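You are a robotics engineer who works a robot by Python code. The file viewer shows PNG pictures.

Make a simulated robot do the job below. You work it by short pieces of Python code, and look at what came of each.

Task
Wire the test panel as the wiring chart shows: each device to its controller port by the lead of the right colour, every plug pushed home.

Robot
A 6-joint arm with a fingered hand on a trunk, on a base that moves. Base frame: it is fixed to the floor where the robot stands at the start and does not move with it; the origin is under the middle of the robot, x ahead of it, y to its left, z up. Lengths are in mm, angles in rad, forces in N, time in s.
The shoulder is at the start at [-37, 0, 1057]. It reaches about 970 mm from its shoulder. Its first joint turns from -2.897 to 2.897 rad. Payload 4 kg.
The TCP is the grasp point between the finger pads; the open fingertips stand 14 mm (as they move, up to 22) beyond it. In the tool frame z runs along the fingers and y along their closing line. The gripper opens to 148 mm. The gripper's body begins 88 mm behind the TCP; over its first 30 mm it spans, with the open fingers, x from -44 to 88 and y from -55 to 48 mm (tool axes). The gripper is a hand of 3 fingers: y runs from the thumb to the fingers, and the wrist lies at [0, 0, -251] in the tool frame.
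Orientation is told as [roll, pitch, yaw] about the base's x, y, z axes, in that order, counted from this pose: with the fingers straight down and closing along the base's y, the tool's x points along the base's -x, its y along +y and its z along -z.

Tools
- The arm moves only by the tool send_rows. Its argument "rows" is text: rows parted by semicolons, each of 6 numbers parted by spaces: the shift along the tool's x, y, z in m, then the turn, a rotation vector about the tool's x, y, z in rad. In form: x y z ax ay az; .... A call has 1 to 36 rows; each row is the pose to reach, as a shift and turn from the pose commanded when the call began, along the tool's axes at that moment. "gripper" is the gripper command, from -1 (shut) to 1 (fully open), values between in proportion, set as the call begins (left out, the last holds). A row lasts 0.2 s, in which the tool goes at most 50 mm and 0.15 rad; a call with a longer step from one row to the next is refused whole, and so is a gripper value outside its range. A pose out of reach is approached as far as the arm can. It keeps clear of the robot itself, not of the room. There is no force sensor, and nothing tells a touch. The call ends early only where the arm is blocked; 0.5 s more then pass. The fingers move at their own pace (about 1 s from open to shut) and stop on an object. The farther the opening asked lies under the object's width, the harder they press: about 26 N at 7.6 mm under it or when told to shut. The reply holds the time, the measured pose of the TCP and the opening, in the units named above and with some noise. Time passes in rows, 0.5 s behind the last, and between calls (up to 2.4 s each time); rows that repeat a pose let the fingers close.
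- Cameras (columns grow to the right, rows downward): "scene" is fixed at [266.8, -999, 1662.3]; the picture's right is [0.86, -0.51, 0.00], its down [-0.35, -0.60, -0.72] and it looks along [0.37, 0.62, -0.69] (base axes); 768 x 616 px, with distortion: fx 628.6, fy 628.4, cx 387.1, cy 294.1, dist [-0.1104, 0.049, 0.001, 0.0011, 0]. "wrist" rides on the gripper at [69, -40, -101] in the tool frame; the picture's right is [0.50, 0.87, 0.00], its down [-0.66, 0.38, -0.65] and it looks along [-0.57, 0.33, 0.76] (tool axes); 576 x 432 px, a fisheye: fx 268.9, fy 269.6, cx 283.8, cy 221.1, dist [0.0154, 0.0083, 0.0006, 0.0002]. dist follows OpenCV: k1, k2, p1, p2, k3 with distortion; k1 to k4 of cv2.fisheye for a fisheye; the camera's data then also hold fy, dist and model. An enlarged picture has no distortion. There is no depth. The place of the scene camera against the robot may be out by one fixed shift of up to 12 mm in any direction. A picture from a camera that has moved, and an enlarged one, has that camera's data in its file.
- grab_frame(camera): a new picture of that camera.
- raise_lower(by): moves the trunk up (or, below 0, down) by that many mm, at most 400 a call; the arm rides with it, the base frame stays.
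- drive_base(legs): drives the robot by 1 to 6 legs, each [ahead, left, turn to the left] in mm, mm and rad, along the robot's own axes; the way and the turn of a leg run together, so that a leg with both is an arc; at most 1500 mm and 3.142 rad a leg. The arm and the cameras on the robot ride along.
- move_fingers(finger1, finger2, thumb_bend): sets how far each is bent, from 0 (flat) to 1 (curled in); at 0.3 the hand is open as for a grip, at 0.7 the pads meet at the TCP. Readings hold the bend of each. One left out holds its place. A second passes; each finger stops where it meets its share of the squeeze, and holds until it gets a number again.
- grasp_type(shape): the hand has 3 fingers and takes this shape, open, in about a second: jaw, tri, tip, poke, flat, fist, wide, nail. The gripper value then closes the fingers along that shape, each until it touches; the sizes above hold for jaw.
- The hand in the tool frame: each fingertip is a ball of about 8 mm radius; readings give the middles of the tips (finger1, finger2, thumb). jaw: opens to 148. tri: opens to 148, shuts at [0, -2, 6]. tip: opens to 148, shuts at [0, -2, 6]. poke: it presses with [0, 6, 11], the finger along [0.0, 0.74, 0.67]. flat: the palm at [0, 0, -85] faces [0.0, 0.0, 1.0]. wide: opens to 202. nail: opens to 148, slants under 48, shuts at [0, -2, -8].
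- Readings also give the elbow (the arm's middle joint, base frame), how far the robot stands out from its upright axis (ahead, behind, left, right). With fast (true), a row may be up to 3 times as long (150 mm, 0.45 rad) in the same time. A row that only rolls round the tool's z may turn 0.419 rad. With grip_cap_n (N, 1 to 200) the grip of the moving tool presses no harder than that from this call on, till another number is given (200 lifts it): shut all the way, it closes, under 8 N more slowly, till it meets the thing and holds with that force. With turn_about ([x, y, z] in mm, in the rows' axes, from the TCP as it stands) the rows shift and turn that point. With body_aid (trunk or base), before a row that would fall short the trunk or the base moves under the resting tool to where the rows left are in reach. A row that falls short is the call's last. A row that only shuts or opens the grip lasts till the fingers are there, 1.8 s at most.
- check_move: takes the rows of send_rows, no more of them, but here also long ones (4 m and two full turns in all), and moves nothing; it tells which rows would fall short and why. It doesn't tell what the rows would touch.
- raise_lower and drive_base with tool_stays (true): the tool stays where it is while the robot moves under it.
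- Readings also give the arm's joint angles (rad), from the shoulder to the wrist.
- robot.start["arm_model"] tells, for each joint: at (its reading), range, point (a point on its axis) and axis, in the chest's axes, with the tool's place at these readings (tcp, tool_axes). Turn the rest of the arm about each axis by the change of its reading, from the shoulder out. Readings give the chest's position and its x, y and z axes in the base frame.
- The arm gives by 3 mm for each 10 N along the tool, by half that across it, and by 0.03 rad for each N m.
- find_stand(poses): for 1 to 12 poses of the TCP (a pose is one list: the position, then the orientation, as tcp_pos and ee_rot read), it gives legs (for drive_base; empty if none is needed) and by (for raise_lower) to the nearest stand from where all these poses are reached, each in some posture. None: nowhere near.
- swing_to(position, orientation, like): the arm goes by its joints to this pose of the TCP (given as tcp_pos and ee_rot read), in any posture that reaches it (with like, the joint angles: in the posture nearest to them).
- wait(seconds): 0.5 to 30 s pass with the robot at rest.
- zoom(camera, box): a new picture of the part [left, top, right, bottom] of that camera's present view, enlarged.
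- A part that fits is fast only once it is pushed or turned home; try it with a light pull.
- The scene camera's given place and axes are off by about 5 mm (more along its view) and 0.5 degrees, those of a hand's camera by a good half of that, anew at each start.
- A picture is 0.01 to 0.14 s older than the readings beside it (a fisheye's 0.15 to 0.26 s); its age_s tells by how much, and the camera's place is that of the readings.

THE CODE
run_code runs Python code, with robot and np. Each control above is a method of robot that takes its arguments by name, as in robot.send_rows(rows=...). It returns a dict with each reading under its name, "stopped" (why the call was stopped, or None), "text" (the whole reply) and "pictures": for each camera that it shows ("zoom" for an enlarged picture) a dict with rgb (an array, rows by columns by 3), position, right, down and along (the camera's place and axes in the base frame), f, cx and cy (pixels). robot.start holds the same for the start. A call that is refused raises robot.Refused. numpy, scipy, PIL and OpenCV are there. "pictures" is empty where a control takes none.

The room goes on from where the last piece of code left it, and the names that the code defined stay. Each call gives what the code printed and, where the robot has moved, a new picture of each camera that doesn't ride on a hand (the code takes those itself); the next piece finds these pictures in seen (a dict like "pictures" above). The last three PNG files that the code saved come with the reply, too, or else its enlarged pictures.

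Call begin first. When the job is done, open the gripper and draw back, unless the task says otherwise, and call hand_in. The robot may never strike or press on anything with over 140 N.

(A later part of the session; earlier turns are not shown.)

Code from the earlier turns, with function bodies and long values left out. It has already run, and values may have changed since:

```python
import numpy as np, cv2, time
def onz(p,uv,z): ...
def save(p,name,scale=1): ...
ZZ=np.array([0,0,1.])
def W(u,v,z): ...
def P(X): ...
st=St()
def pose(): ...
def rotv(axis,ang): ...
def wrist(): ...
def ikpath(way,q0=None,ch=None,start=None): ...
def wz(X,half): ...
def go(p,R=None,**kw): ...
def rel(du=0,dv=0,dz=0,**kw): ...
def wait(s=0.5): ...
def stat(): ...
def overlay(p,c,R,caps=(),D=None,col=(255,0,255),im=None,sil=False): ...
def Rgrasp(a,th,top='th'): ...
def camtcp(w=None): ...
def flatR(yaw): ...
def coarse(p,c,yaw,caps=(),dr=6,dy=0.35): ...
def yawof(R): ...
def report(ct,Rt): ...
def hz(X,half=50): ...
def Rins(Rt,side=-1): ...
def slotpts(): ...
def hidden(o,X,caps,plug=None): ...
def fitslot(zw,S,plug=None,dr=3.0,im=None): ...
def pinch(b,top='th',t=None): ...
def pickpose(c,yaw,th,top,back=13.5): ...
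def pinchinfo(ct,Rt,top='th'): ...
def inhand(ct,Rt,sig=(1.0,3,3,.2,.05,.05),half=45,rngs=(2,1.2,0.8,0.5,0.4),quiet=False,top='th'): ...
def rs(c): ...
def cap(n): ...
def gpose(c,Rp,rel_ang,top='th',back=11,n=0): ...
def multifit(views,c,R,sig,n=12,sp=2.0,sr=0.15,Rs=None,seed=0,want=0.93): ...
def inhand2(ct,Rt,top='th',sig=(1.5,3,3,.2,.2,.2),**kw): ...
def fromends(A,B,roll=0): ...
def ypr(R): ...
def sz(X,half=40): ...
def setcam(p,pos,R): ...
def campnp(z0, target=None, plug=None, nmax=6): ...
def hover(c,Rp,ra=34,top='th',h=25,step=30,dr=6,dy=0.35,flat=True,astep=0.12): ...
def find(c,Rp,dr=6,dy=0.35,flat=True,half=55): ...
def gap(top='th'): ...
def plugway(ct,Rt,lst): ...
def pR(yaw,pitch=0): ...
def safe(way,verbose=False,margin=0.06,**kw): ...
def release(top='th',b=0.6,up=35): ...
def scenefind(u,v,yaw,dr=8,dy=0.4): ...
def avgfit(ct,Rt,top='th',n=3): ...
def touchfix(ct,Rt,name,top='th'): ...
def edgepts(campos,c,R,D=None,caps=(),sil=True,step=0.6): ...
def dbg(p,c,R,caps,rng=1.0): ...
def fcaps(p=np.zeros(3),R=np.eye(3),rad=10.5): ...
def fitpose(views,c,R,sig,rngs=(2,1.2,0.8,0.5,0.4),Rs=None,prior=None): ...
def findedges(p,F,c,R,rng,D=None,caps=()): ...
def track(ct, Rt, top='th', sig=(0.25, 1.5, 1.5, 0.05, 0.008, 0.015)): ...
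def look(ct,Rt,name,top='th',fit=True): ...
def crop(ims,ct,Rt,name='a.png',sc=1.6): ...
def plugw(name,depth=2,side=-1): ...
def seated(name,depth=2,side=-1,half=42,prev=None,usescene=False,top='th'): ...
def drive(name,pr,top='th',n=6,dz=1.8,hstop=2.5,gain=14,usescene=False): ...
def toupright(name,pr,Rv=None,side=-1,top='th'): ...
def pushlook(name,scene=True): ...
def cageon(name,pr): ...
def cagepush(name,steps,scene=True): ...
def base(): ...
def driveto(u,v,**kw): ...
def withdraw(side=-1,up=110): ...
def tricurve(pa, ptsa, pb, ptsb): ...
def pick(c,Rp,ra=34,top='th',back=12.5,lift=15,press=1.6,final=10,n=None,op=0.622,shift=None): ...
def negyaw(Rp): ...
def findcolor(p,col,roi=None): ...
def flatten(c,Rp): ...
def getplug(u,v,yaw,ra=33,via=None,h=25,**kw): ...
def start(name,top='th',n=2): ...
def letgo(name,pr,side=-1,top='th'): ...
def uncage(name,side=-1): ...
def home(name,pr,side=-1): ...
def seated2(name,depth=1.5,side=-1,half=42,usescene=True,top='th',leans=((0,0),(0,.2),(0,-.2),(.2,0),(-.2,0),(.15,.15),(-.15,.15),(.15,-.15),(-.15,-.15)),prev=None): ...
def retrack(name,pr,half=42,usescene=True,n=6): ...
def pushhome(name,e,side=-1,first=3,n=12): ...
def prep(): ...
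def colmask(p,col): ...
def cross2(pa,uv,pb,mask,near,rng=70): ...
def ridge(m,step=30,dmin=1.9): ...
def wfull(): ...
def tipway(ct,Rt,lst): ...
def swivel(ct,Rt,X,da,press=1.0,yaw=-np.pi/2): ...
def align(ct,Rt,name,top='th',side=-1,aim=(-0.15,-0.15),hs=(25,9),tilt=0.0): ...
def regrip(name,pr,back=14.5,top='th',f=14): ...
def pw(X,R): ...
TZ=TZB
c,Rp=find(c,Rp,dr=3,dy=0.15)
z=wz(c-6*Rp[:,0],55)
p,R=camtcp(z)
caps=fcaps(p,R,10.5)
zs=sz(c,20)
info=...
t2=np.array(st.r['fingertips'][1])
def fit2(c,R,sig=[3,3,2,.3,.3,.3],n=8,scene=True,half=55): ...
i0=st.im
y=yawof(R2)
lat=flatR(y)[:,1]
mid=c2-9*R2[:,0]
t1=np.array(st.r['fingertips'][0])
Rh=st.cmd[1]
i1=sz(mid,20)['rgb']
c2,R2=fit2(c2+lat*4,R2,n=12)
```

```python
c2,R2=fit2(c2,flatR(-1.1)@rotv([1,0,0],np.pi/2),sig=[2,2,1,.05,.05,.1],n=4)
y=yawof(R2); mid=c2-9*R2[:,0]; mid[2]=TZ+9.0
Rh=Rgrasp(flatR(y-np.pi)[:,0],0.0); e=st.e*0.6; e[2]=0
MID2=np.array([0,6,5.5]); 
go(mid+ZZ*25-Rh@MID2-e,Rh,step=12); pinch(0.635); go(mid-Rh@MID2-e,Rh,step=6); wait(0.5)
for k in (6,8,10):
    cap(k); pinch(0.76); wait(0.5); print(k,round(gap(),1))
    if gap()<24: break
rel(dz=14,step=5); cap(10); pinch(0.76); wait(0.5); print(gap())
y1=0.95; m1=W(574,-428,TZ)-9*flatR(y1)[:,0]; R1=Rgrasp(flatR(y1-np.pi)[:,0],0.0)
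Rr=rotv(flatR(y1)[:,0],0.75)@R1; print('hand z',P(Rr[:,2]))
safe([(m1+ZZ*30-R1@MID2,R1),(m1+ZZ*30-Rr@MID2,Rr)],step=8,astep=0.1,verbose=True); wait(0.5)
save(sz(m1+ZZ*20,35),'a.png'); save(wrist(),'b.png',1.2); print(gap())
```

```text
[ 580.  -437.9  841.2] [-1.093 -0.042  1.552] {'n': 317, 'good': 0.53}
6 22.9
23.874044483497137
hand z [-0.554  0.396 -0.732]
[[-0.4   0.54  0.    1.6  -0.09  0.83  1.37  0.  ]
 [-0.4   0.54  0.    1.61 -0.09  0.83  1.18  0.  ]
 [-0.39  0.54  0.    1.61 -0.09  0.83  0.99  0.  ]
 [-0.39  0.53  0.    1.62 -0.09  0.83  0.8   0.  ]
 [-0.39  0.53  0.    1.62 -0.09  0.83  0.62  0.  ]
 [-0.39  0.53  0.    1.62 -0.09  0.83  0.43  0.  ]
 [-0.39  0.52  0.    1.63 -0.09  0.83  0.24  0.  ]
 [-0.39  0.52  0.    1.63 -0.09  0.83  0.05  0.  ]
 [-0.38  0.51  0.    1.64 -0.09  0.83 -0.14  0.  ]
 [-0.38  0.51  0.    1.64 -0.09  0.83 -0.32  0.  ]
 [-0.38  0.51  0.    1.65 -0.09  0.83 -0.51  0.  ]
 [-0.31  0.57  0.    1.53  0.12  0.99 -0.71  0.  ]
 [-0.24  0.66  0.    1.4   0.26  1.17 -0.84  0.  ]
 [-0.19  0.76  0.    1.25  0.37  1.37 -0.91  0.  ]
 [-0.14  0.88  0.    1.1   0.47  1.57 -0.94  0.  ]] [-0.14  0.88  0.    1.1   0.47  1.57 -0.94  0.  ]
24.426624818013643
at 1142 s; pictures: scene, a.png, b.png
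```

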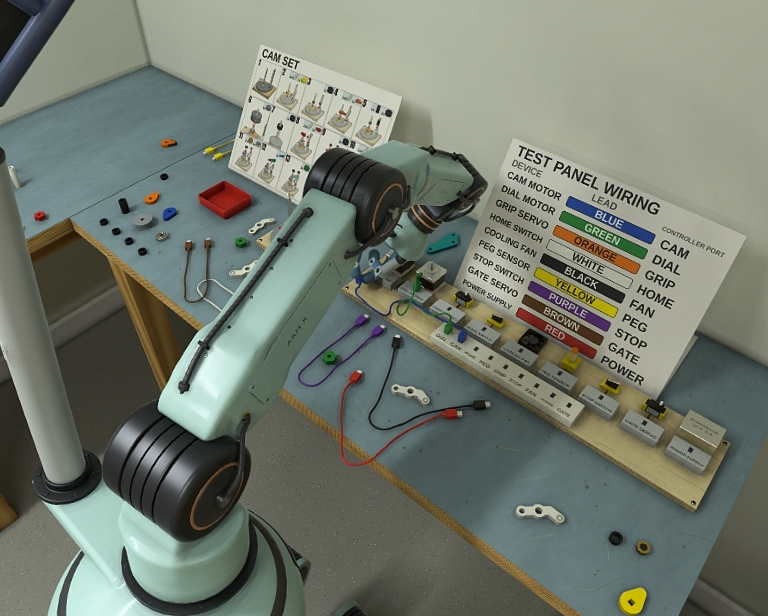

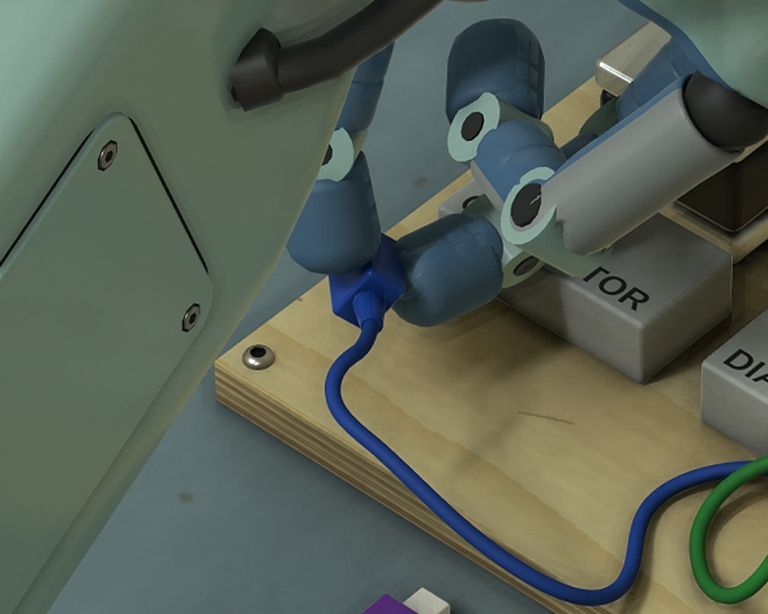

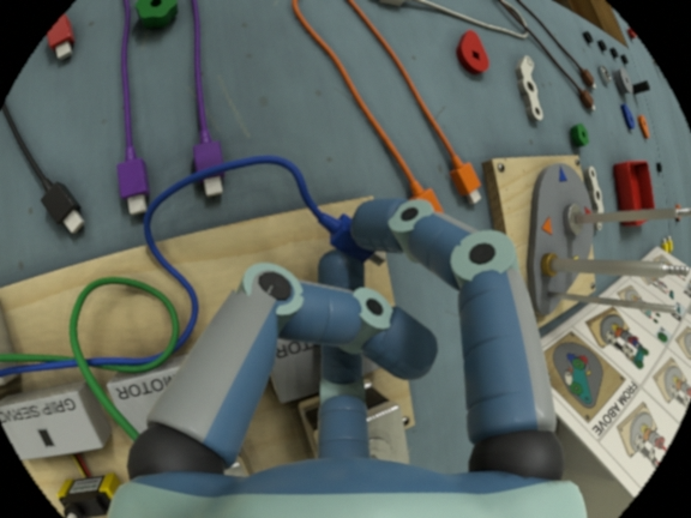

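```python
Rr=rotv(flatR(y1)[:,0],-0.72)@R1; m1=m1+W(4,-6,0)
safe([(m1+ZZ*32-R1@MID2,R1),(m1+ZZ*32-Rr@MID2,Rr),(m1+ZZ*19.5-Rr@MID2,Rr)],step=8,astep=0.1,verbose=True); wait(0.5)
i0=sz(m1+ZZ*20,35)['rgb']
cap(20); pinch(0.66); pinch(0.62); wait(0.5); i1=sz(m1+ZZ*20,35)['rgb']
p,R=st.cmd; safe([(p-R[:,2]*25+ZZ*5,R),(m1+ZZ*60-R1@MID2,R1)],step=8,astep=0.1); wait(0.5)
save(np.hstack([i0,i1,sz(m1+ZZ*20,35)['rgb']]),'a.png',0.55); save(wz(m1+ZZ*5,60),'b.png')
```

```text
[[-0.19  0.76  0.    1.25  0.37  1.38 -0.91  0.  ]
 [-0.24  0.66  0.    1.39  0.26  1.18 -0.84  0.  ]
 [-0.3   0.57  0.    1.52  0.12  1.   -0.72  0.  ]
 [-0.37  0.51  0.    1.64 -0.09  0.83 -0.53  0.  ]
 [-0.44  0.47  0.    1.74 -0.36  0.72 -0.25  0.  ]
 [-0.52  0.46  0.    1.82 -0.7   0.67  0.11  0.  ]
 [-0.59  0.47  0.    1.89 -1.04  0.71  0.47  0.  ]
 [-0.66  0.51  0.    1.94 -1.3   0.83  0.77  0.  ]
 [-0.66  0.54  0.    1.94 -1.33  0.82  0.8   0.  ]] [-0.66  0.54  0.    1.94 -1.33  0.82  0.8   0.  ]
at 1155 s; pictures: scene, a.png, b.png
```

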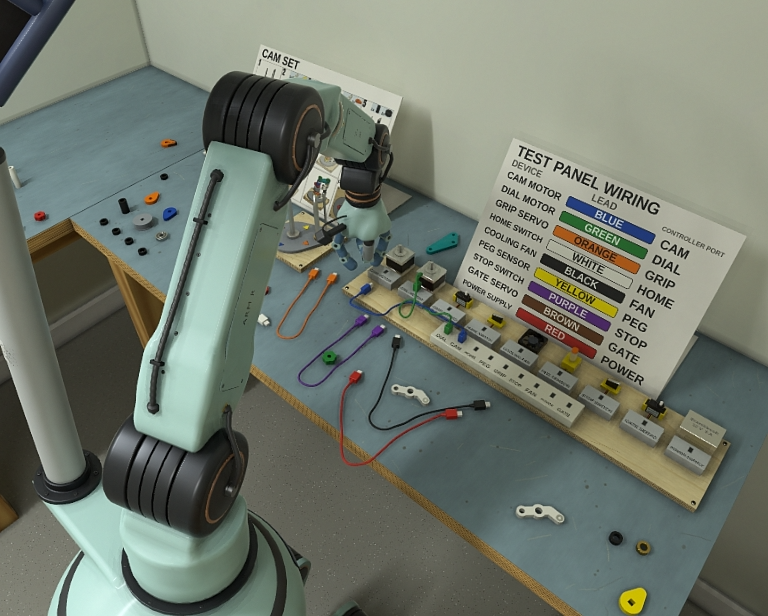

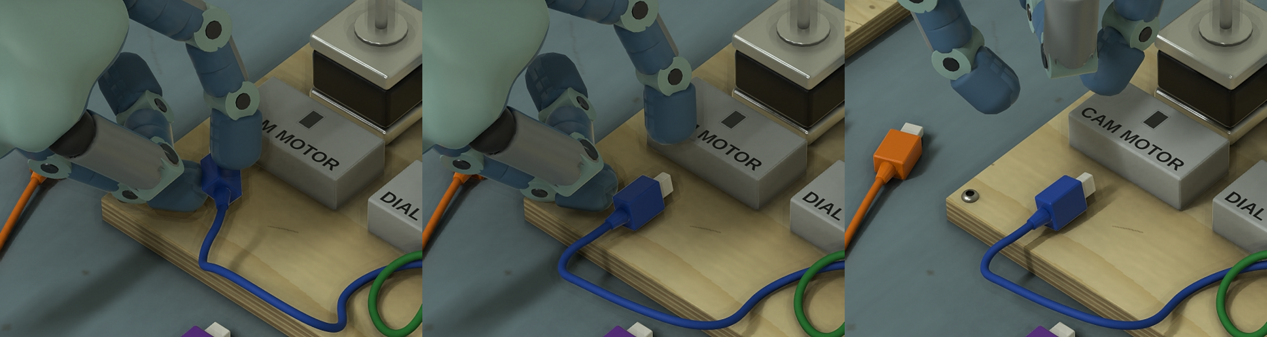

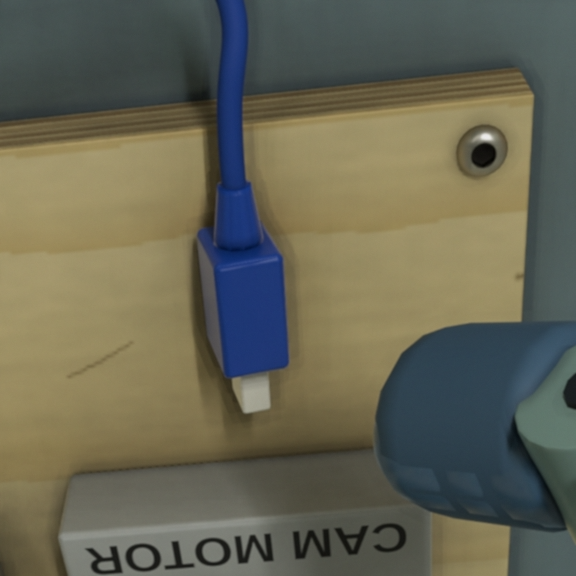

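```python
src='''
def fit2(c,R,sig=[3,3,2,.3,.3,.3],n=8,scene=True,half=55):
    z=wz(c-6*R[:,0],half); p,Rm=camtcp(z); caps=fcaps(p,Rm,10.5); vs=[(z,caps)]
    if scene: vs.append((sz(c,20),caps))
    c2,R2,info=multifit(vs,c,R,sig,n=n,sp=2,sr=0.15); st.im=overlay(z,c2,R2,caps); st.info=info; st.e=p-st.cmd[0]; print(P(c2).round(1),ypr(R2),info); return c2,R2
MID2=np.array([0,6,5.5])
def vpinch(mid,yaw,wide=True,op=0.635):
    Rh=Rgrasp(flatR(yaw)[:,0],0.0); e=st.e*0.6; e[2]=0
    safe([(mid+ZZ*25-Rh@MID2-e,Rh)],step=14,astep=0.12); cap(20); pinch(op); go(mid-Rh@MID2-e,Rh,step=6); wait(0.5)
    for k in (6,8,10):
        cap(k); pinch(0.76); wait(0.5); print(k,round(gap(),1))
        if gap()<(24.5 if wide else 28.6): break
    rel(dz=14,step=5); cap(10); pinch(0.76); wait(0.5); print(gap())
def vpose(X,yaw): R=Rgrasp(flatR(yaw)[:,0],0.0); return (np.asarray(X)-R@MID2,R)
'''
open('lib22.py','a').write(src); exec(src)
zs=sz(m1+ZZ*20,35); a=P(onz(zs,((1078-845)/0.55,185/0.55),TZ+10)); print(a)
c2,R2=fit2(W(a[0],a[1],TZ+7),flatR(0.05)@rotv([1,0,0],np.pi/2),sig=[3,3,1.5,.1,.1,.2],n=10); save(st.im,'a.png')
```

```text
[ 578.849 -446.42   842.8  ]
[ 577.1 -447.7  841.3] [-0.031 -0.009  1.323] {'n': 330, 'good': 0.95}
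at 1155 s; pictures: a.png
```

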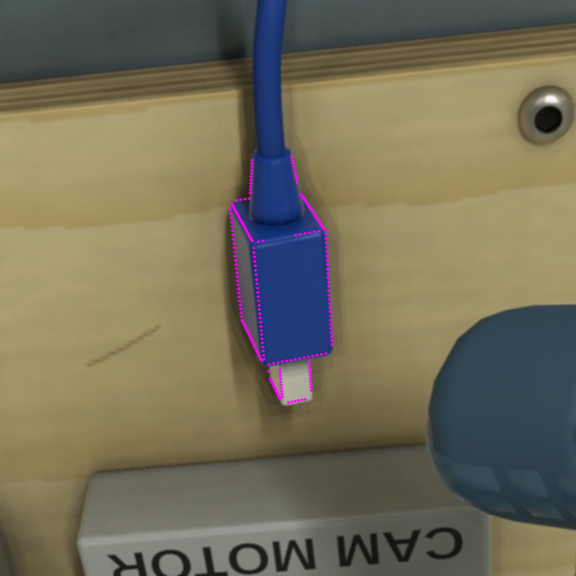

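```python
TZB=TZ=833.2
mid=c2-9*R2[:,0]; mid[2]=TZ+9
vpinch(mid,-0.03-np.pi)
safe([vpose(W(565,-430,870),0.9-np.pi),vpose(W(555,-385,875),1.65-np.pi)],step=8,astep=0.1); wait(0.5); i0=sz(W(570,-520,860),70)['rgb']
safe([vpose(W(550,-360,878),1.65-np.pi)],step=5); wait(0.5); i1=sz(W(570,-520,860),70)['rgb']; print(gap())
save(np.hstack([i0,i1]),'a.png',0.8)
```

```text
6 23.7
21.95814199790137
21.95814199790137
at 1172 s; pictures: scene, a.png
```

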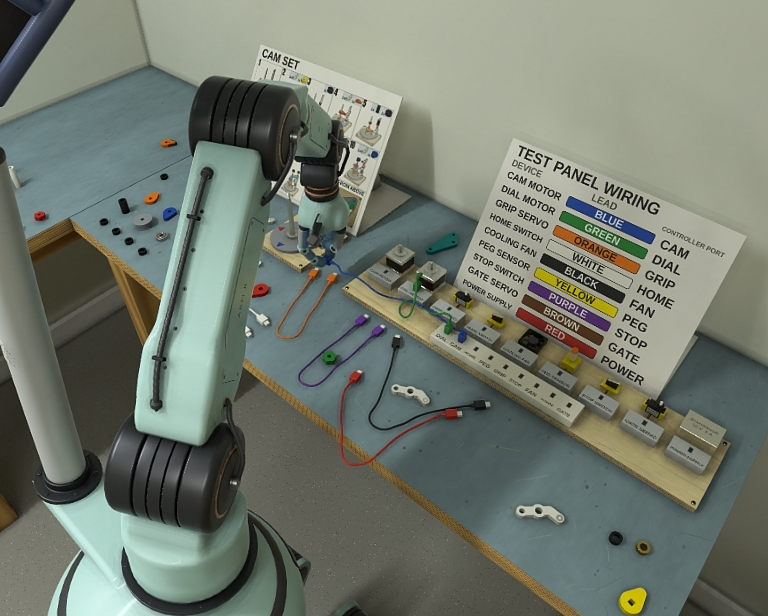

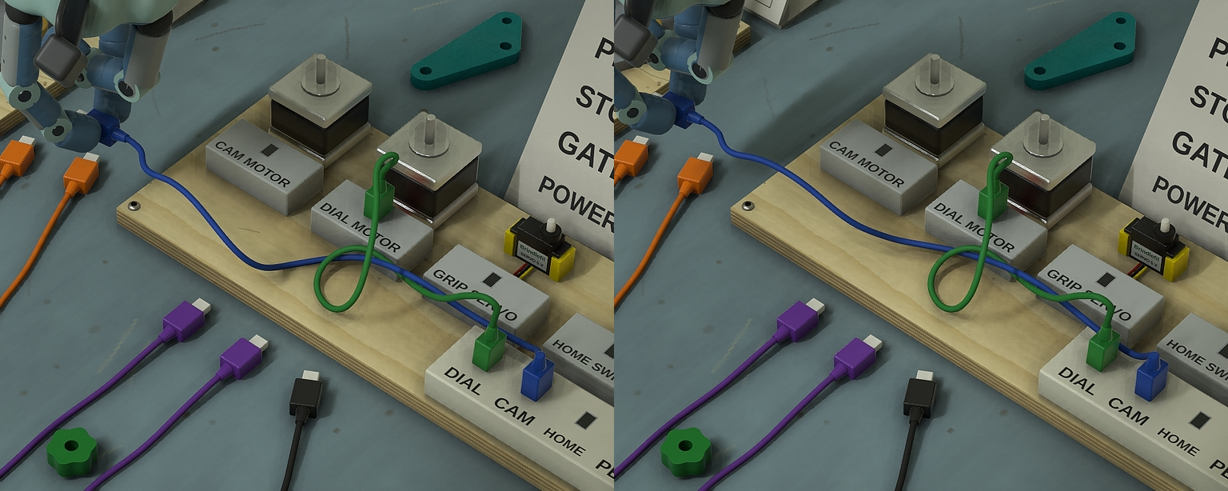

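```python
safe([vpose(W(552,-353,870),1.7-np.pi)],step=3); wait(0.5); i0=sz(W(570,-500,860),75)['rgb']; print(gap(),P(pose()[0]-st.cmd[0]))
safe([vpose(W(552,-349,866),1.7-np.pi)],step=2); wait(0.5); i1=sz(W(570,-500,860),75)['rgb']; print(gap(),P(pose()[0]-st.cmd[0]))
save(np.hstack([i0,i1]),'a.png',0.8); save(wrist(),'b.png',1.2)
```

```text
21.95814199790137 [ 1.29  -0.376  0.7  ]
21.95814199790137 [ 1.467 -0.96  -0.6  ]
at 1175 s; pictures: scene, a.png, b.png
```

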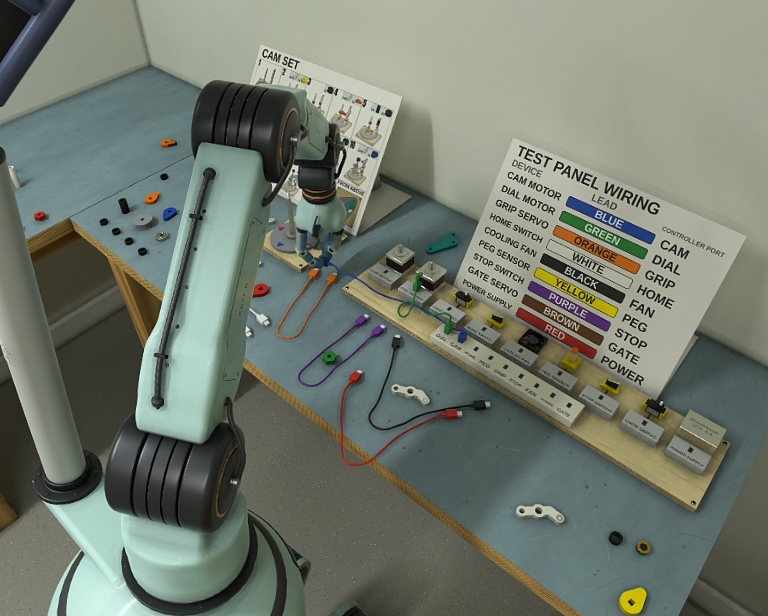

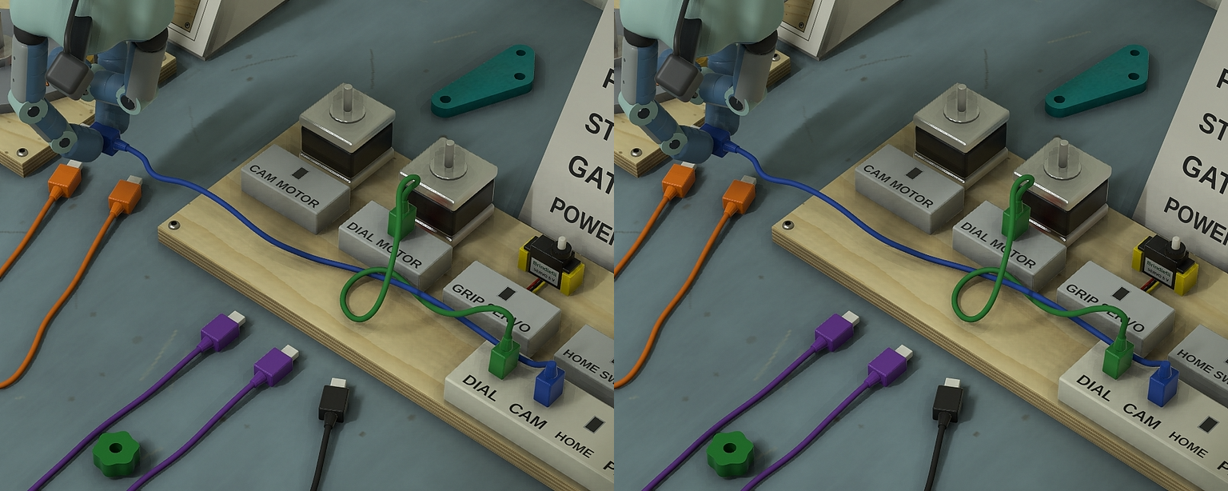

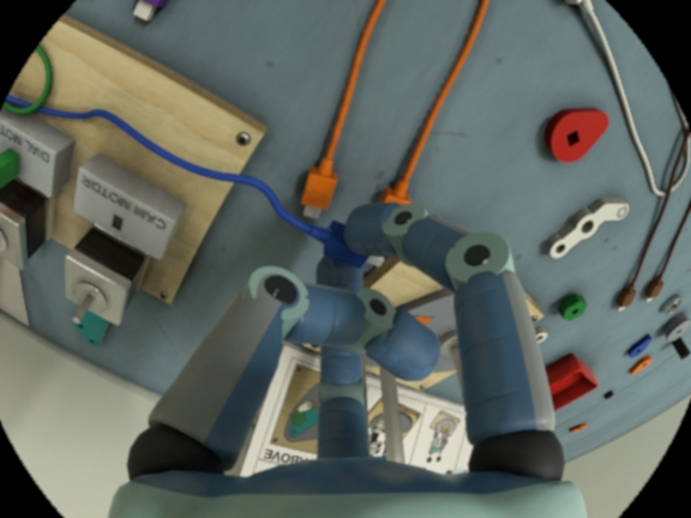

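```python
safe([vpose(W(553,-343,866),1.7-np.pi)],step=2); wait(0.5); i0=sz(W(570,-500,860),75)['rgb']; print(gap(),P(pose()[0]-st.cmd[0]))
safe([vpose(W(553,-339,866),1.7-np.pi)],step=2); wait(0.5); i1=sz(W(570,-500,860),75)['rgb']; print(gap(),P(pose()[0]-st.cmd[0]))
save(np.hstack([i0,i1]),'a.png',0.8); save(wrist(),'b.png',1.2)
```

```text
21.95814199790137 [1.07  0.316 0.1  ]
21.95814199790137 [ 0.867 -0.143 -0.2  ]
at 1178 s; pictures: scene, a.png, b.png
```

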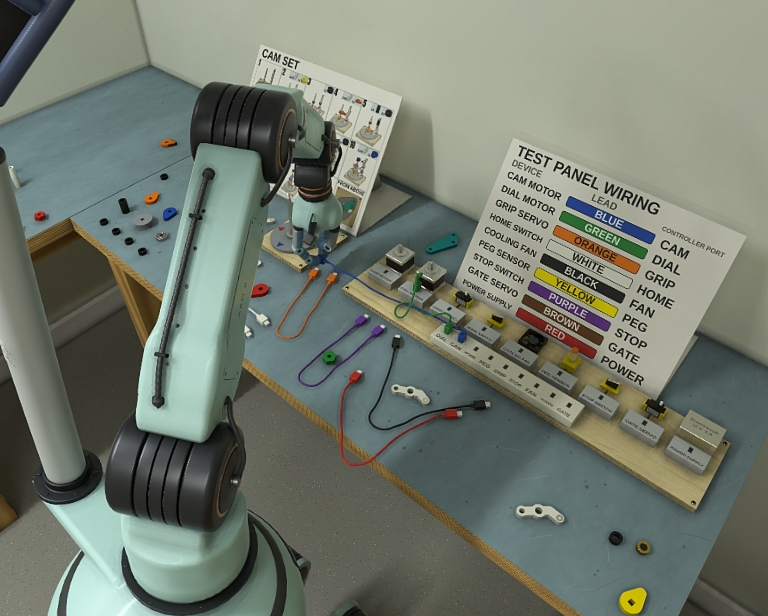

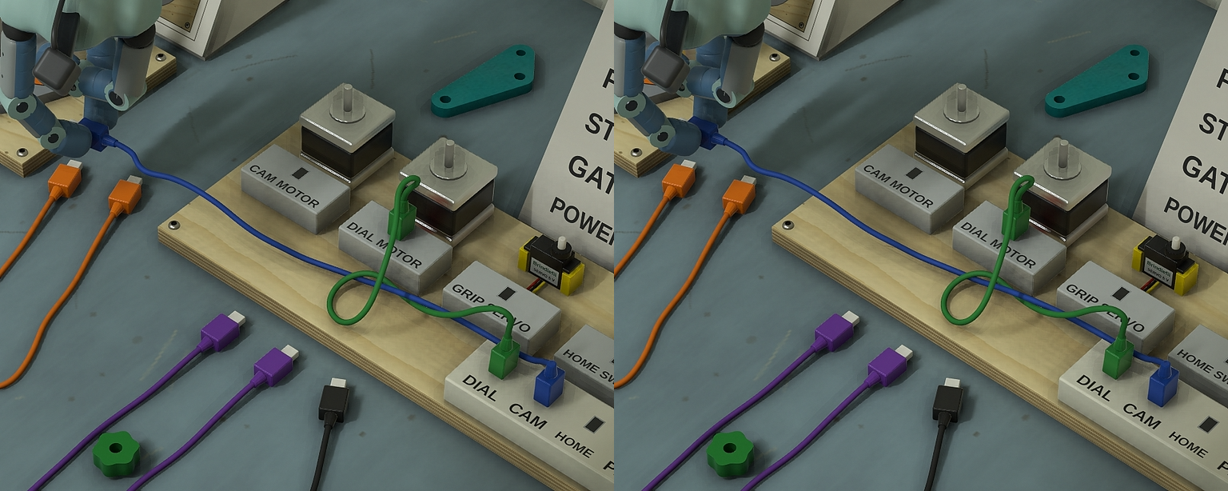

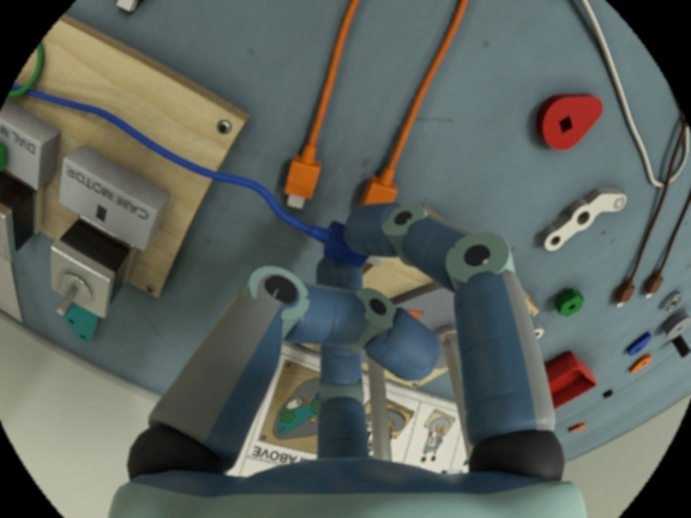

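```python
g0=P(camtcp()[0]-st.cmd[0]); safe([vpose(W(553,-335,866),1.7-np.pi)],step=2); wait(1.0); i0=wrist()['rgb']; print(gap(),g0,P(camtcp()[0]-st.cmd[0]))
save(i0,'b.png',1.2); save(sz(W(570,-500,860),75),'a.png')
```

```text
21.95814199790137 [-0.862 -0.412 -1.282] [-1.133  0.432  0.642]
at 1180 s; pictures: scene, b.png, a.png
```

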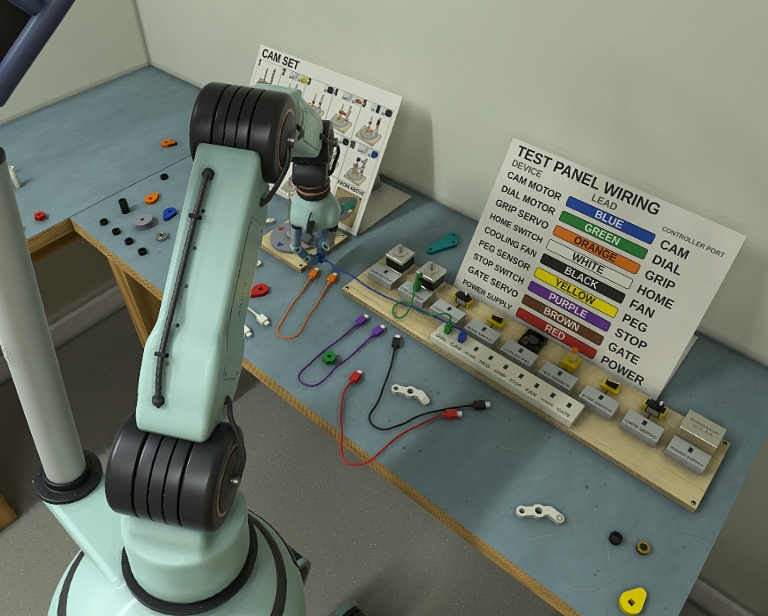

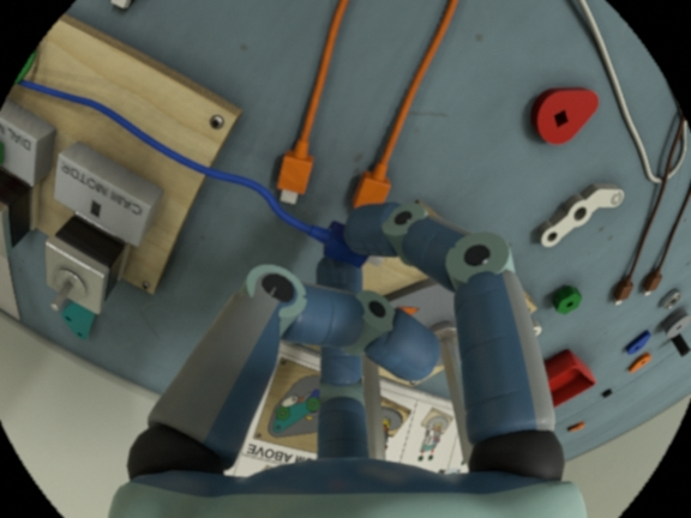

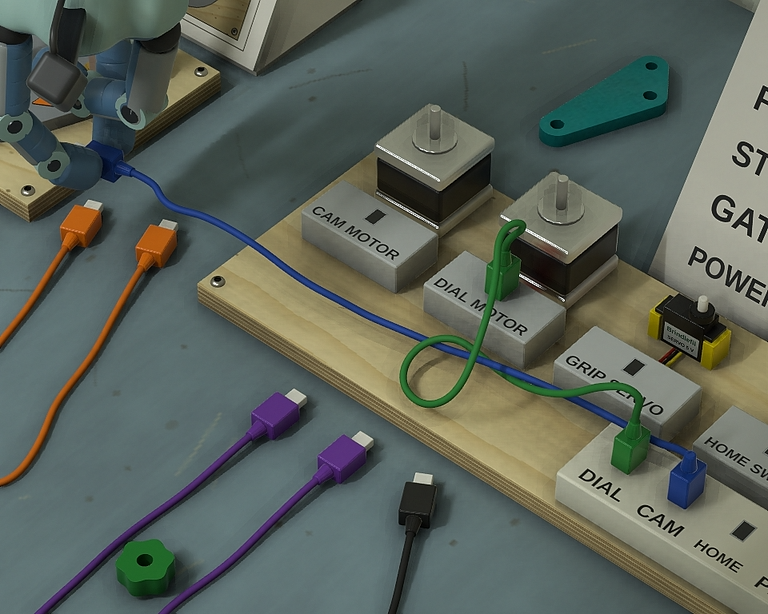

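```python
y1=1.45; R1=Rgrasp(flatR(y1-np.pi)[:,0],0.0); ax=flatR(y1)[:,0]
def rp(X,r): R=rotv(ax,r)@R1; return (np.asarray(X)-R@MID2,R)
m1=W(562,-424,TZ)
way=[rp(W(555,-385,900),0),rp(W(555,-400,945),-0.6),rp(W(555,-400,955),-1.2),rp(W(555,-400,960),-1.85),rp(W(555,-400,955),-1.2),rp(m1+ZZ*60,-0.8),rp(m1+ZZ*21,-0.8)]
safe(way,step=12,astep=0.09,verbose=True); wait(0.5); print(gap())
i0=sz(m1+ZZ*20,40)['rgb']
save(i0,'a.png')
```

```text
[[-0.52  0.54  0.    1.54 -0.11  0.91 -0.99  0.  ]
 [-0.52  0.4   0.    1.71 -0.25  0.77 -0.77  0.  ]
 [-0.6   0.27  0.    1.94 -0.78  0.56 -0.24  0.  ]
 [-0.69  0.24  0.    2.13 -1.54  0.61  0.54  0.  ]
 [-0.77  0.32  0.    2.26 -1.99  0.92  1.05  0.  ]
 [-0.8   0.5   0.    2.31 -2.18  1.34  1.32  0.  ]
 [-0.78  0.73  0.    2.25 -2.26  1.77  1.47  0.  ]
 [-0.78  0.73  0.    2.25 -2.26  1.77  1.47  0.  ]
 [-0.8   0.5   0.    2.31 -2.18  1.34  1.32  0.  ]
 [-0.72  0.36  0.    2.27 -2.05  0.87  1.1   0.  ]
 [-0.62  0.45  0.    2.21 -2.05  0.67  1.07  0.  ]] [-0.62  0.45  0.    2.21 -2.05  0.67  1.07  0.  ]
Traceback (most recent call last):
  File "code177", line 5, in <module>
    safe(way,step=12,astep=0.09,verbose=True); wait(0.5); print(gap())
    ~~~~^^^^^^^^^^^^^^^^^^^^^^^^^^^^^^^^^^^^^
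RuntimeError: path not safe
at 1180 s; pictures: none, as the robot has not moved
```

```python
print(st.r['joint angles']); print(ikpath(way,start=st.cmd).round(2))
```

```text
[-0.553, 0.59, 0.0, 1.497, -0.117, 0.904, -1.077]
[[-0.52  0.54  0.    1.54 -0.11  0.91 -0.99  0.  ]
 [-0.48  0.48  0.    1.58 -0.1   0.93 -0.91  0.  ]
 [-0.52  0.4   0.    1.71 -0.25  0.77 -0.77  0.  ]
 [-0.56  0.33  0.    1.83 -0.47  0.64 -0.55  0.  ]
 [-0.6   0.27  0.    1.94 -0.78  0.56 -0.24  0.  ]
 [-0.64  0.23  0.    2.04 -1.16  0.55  0.14  0.  ]
 [-0.69  0.24  0.    2.13 -1.54  0.61  0.54  0.  ]
 [-0.73  0.27  0.    2.2  -1.82  0.74  0.84  0.  ]
 [-0.77  0.32  0.    2.26 -1.99  0.92  1.05  0.  ]
 [-0.79  0.39  0.    2.3  -2.1   1.12  1.2   0.  ]
 [-0.8   0.5   0.    2.31 -2.18  1.34  1.32  0.  ]
 [-0.8   0.62  0.    2.29 -2.23  1.56  1.41  0.  ]
 [-0.78  0.73  0.    2.25 -2.26  1.77  1.47  0.  ]
 [-0.75  0.85  0.    2.19 -2.29  1.96  1.51  0.  ]
 [-0.78  0.73  0.    2.25 -2.26  1.77  1.47  0.  ]
 [-0.8   0.62  0.    2.29 -2.23  1.56  1.41  0.  ]
 [-0.8   0.5   0.    2.31 -2.18  1.34  1.32  0.  ]
 [-0.79  0.39  0.    2.3  -2.1   1.12  1.2   0.  ]
 [-0.72  0.36  0.    2.27 -2.05  0.87  1.1   0.  ]
 [-0.63  0.35  0.    2.21 -1.92  0.63  0.92  0.  ]
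 [-0.62  0.45  0.    2.21 -2.05  0.67  1.07  0.  ]]
at 1180 s; pictures: none, as the robot has not moved
```

```python
way=[rp(W(555,-385,900),0),rp(W(560,-400,945),-0.6),rp(W(570,-400,960),-1.2),rp(W(575,-400,970),-1.72),rp(W(570,-400,960),-1.2),rp(m1+ZZ*60,-0.8),rp(m1+ZZ*21,-0.8)]
safe(way,step=12,astep=0.09); wait(0.5); print(gap())
i0=sz(m1+ZZ*20,40)['rgb']
save(i0,'a.png')
```

```text
21.95814199790137
at 1189 s; pictures: scene, a.png
```

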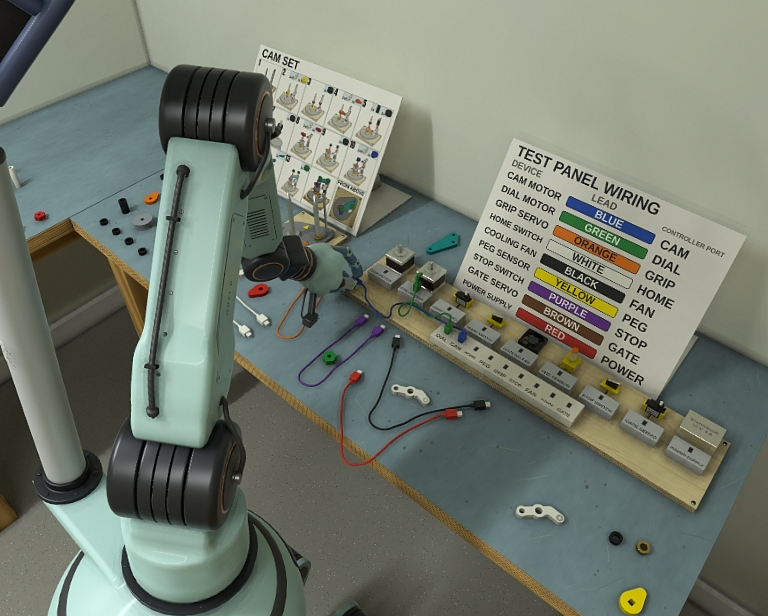

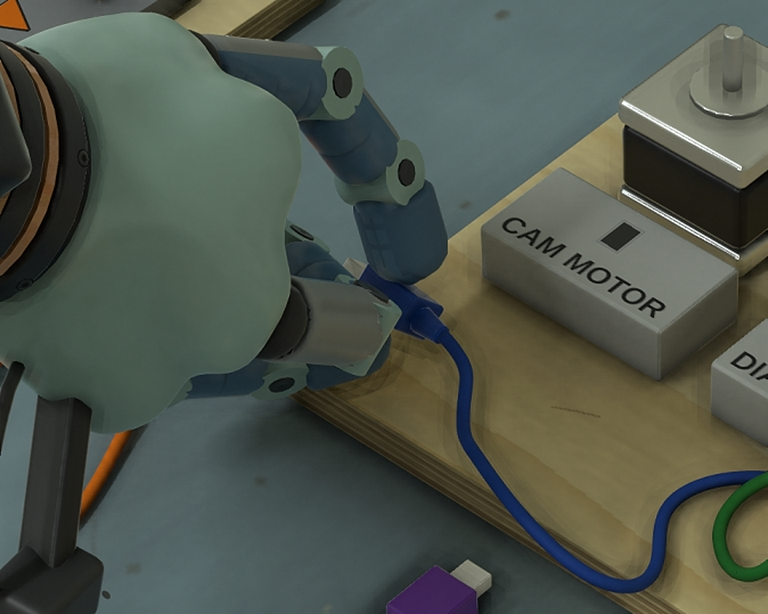

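```python
cap(20); pinch(0.66); pinch(0.62); wait(0.5)
p,R=st.cmd; safe([(p-R[:,2]*25+ZZ*8,R),rp(m1+ZZ*65+W(-10,0,0),-0.5),rp(m1+ZZ*60,0)],step=8,astep=0.07); wait(0.5)
zs=sz(m1+ZZ*10,35); save(zs,'a.png'); save(wz(m1+ZZ*5,70),'b.png')
```

```text
at 1197 s; pictures: scene, a.png, b.png
```

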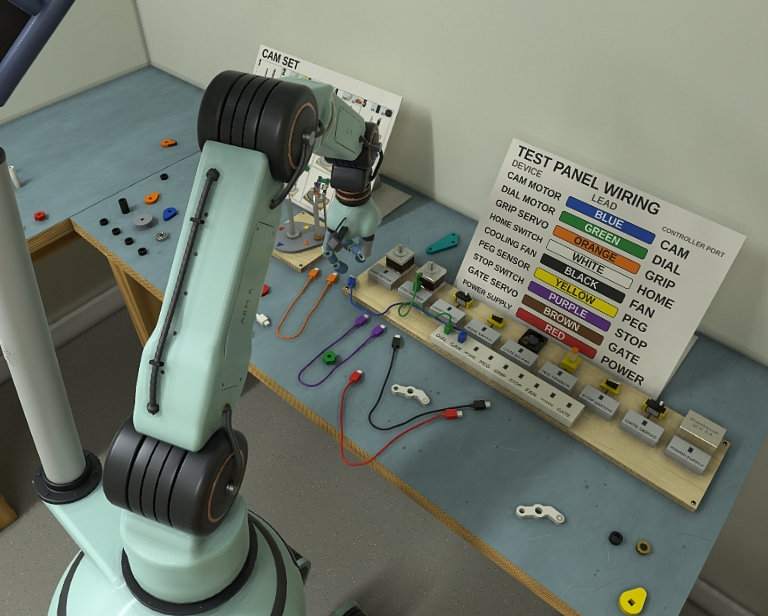

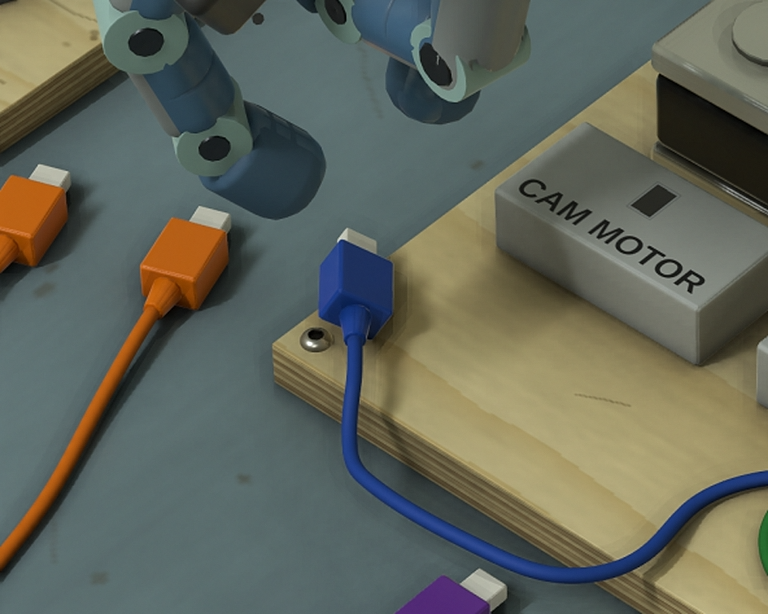

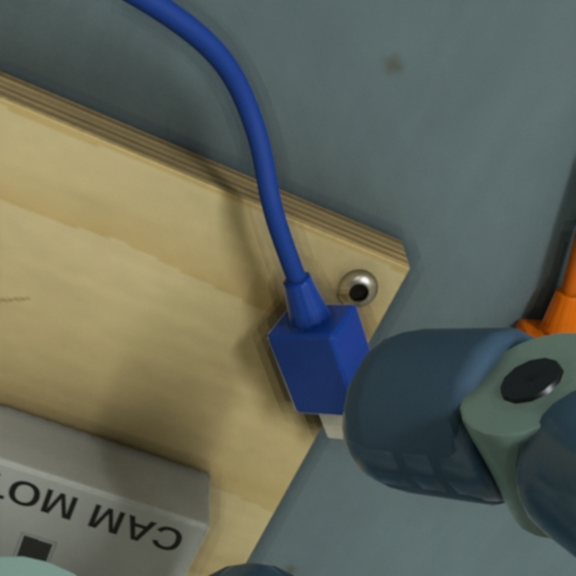

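```python
rel(-5,22,0); wait(0.5)
a=P(onz(zs,(356,262),TZ+8)); print(a); best=None
for r in (-0.7,0.0,0.7):
    c2,R2=fit2(W(a[0],a[1],TZ+8),flatR(0.6)@rotv([1,0,0],r),sig=[3,3,2,.2,.2,.3],n=5)
    if best is None or st.info['good']>best[0]: best=(st.info['good'],c2,R2,st.im)
_,c2,R2,im=best; save(im,'a.png')
```

```text
[ 571.302 -407.102  841.2  ]
[ 570.9 -407.5  841.4] [ 0.746  0.056 -0.563] {'n': 311, 'good': 0.67}
[ 571.2 -407.3  841.1] [0.744 0.032 0.56 ] {'n': 310, 'good': 0.95}
[ 571.2 -407.3  841.1] [0.743 0.032 0.56 ] {'n': 310, 'good': 0.95}
at 1199 s; pictures: scene, a.png
```

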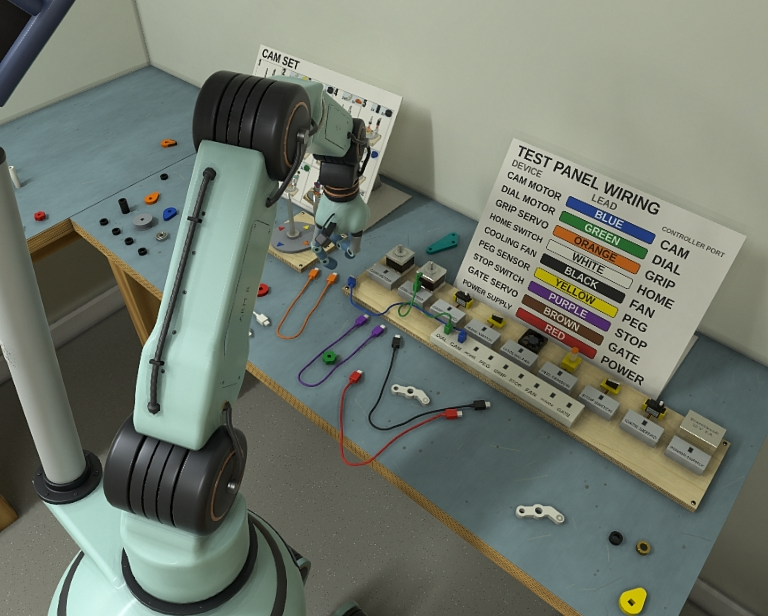

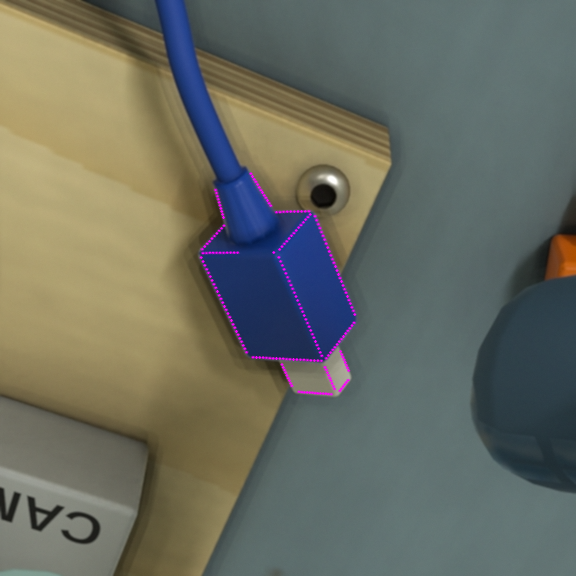

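```python
y=0.744; ax=flatR(y)[:,0]; mid=c2-9*R2[:,0]; mid[2]=TZ+8+2.6
Rh=rotv(ax,0.2)@Rgrasp(flatR(y-np.pi)[:,0],0.0); e=st.e*0.6; e[2]=0; M3=np.array([0,7,5.8])
safe([(mid+ZZ*25-Rh@M3-e,Rh)],step=14); cap(20); pinch(0.625); go(mid-Rh@M3-e,Rh,step=6); wait(0.5); pinch(0.645)
for k in (6,8,10):
    cap(k); pinch(0.76); wait(0.5); print(k,round(gap(),1))
    if gap()<28.4: break
i0=wz(mid,50)['rgb']
rel(dz=10,step=4); cap(10); pinch(0.76); wait(0.5); print(gap())
p,R=camtcp(); ct=R.T@(c2+ZZ*11-p); Rt=R.T@rotv(ax,0.2)@flatR(y)
ct,Rt=inhand2(ct,Rt); save(np.hstack([i0,st.im]),'a.png',0.8)
```

```text
6 25.9
11.243664882946307
sh [-0.6  12.46 12.09] ang -80.5 ax_x -0.138 n_x -0.154 {'n': 46, 'good': 0.74} tips in plug frame [[-15.6, 1.8, 9.4], [-9.7, -7.7, 8.5]]
at 1211 s; pictures: scene, a.png
```

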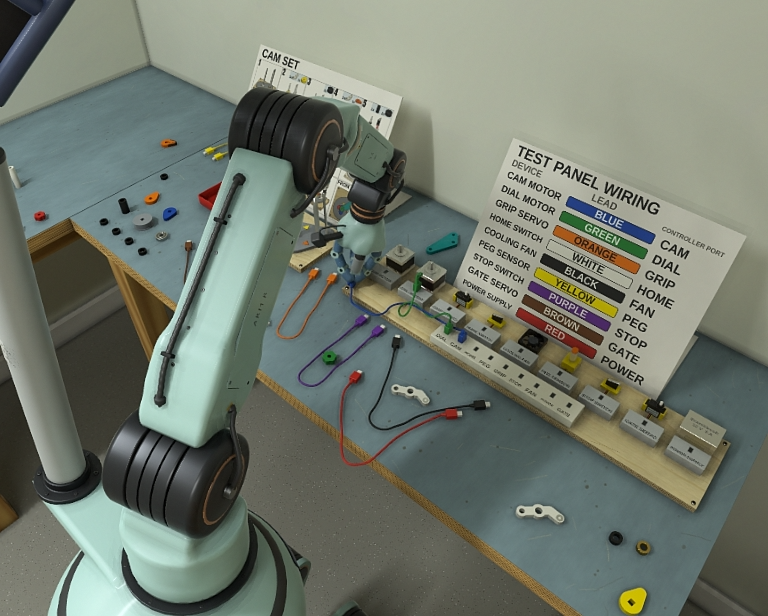

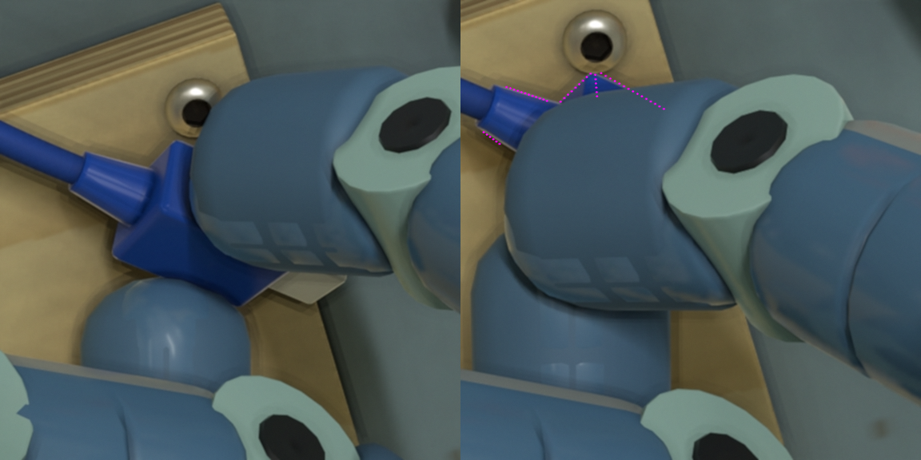

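```python
cap(20); pinch(0.6); safe([vpose(mid+ZZ*35+W(-10,12,0),y-np.pi)],step=10); wait(0.5)
best=None
for r in (0.0,0.5):
    c3,R3=fit2(c2,flatR(0.744)@rotv([1,0,0],r),sig=[3,3,2,.2,.2,.3],n=5)
    if best is None or st.info['good']>best[0]: best=(st.info['good'],c3,R3,st.im)
_,c2,R2,im=best; save(im,'a.png')
```

```text
[ 570.  -407.5  843.2] [ 0.774  0.041 -0.527] {'n': 319, 'good': 0.73}
[ 570.2 -408.   842.9] [0.75  0.041 0.574] {'n': 315, 'good': 0.72}
at 1215 s; pictures: scene, a.png
```

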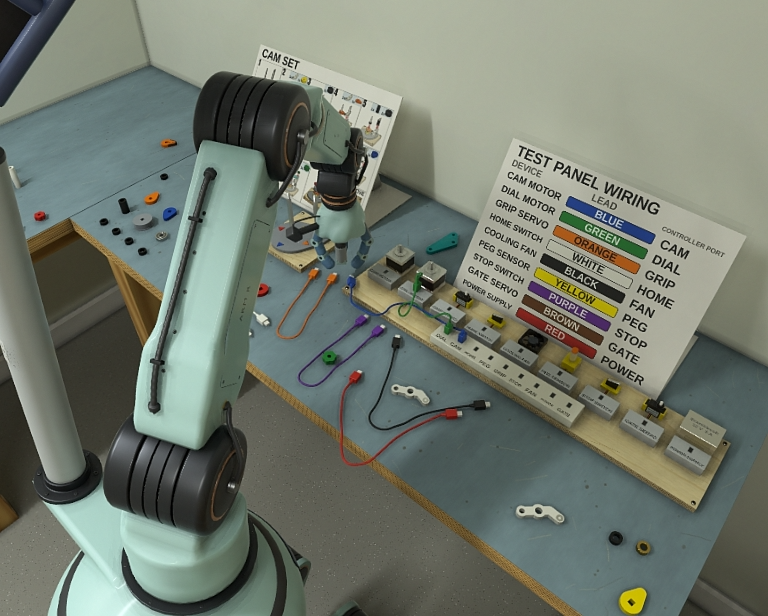

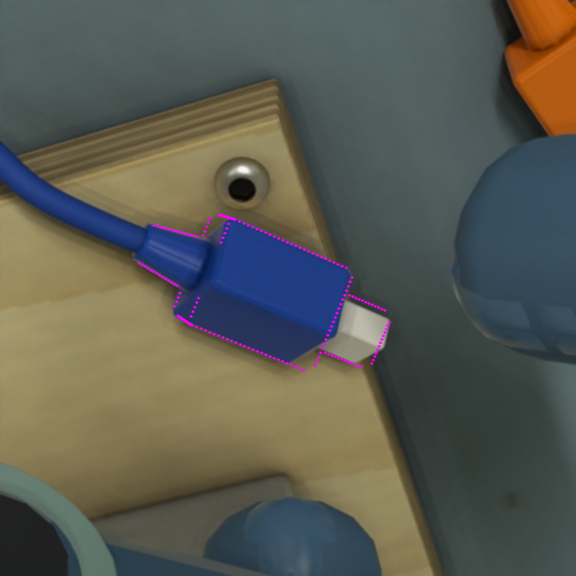

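```python
c2=W(570.8,-407.5,841.2); y=0.748; ax=flatR(y)[:,0]; mid=c2-9*ax; mid[2]=TZ+8+1.6
R0h=Rgrasp(flatR(y-np.pi)[:,0],0.0); Rh=rotv(ax,0.15)@R0h; e=st.e*0.6; e[2]=0
safe([(mid+ZZ*20-Rh@M3-e,Rh)],step=14); cap(20); pinch(0.625); go(mid-Rh@M3-e,Rh,step=6); wait(0.5); pinch(0.645)
cap(5); pinch(0.76); wait(0.5); print(round(gap(),1)); i0=wz(mid,50)['rgb']
go(mid-ZZ*5.5-R0h@np.array([0,4.5,4.5])-e,R0h,step=2); wait(0.5); print(round(gap(),1),P(camtcp()[0]-st.cmd[0])); i1=wz(mid,50)['rgb']
cap(8); pinch(0.76); wait(0.5); print(round(gap(),1),st.r['fingertips'])
p,R=camtcp(); cf=c2.copy(); cf[2]=TZ+5; ct=R.T@(cf-p); Rt=R.T@flatR(y)
ct,Rt=inhand2(ct,Rt); save(np.hstack([i0,i1,st.im]),'a.png',0.7)
```

```text
27.2
27.2 [-0.05   0.948  1.071]
27.6 [[13.1, 5.0, 4.3], [-14.4, 6.2, 2.9], [-0.3, 26.5, -42.8]]
sh [-0.73 13.4   4.24] ang -85.6 ax_x 0.026 n_x -0.055 {'n': 110, 'good': 0.91} tips in plug frame [[-8.0, 14.0, -1.5], [-7.6, -13.4, 1.5]]
at 1227 s; pictures: scene, a.png
```

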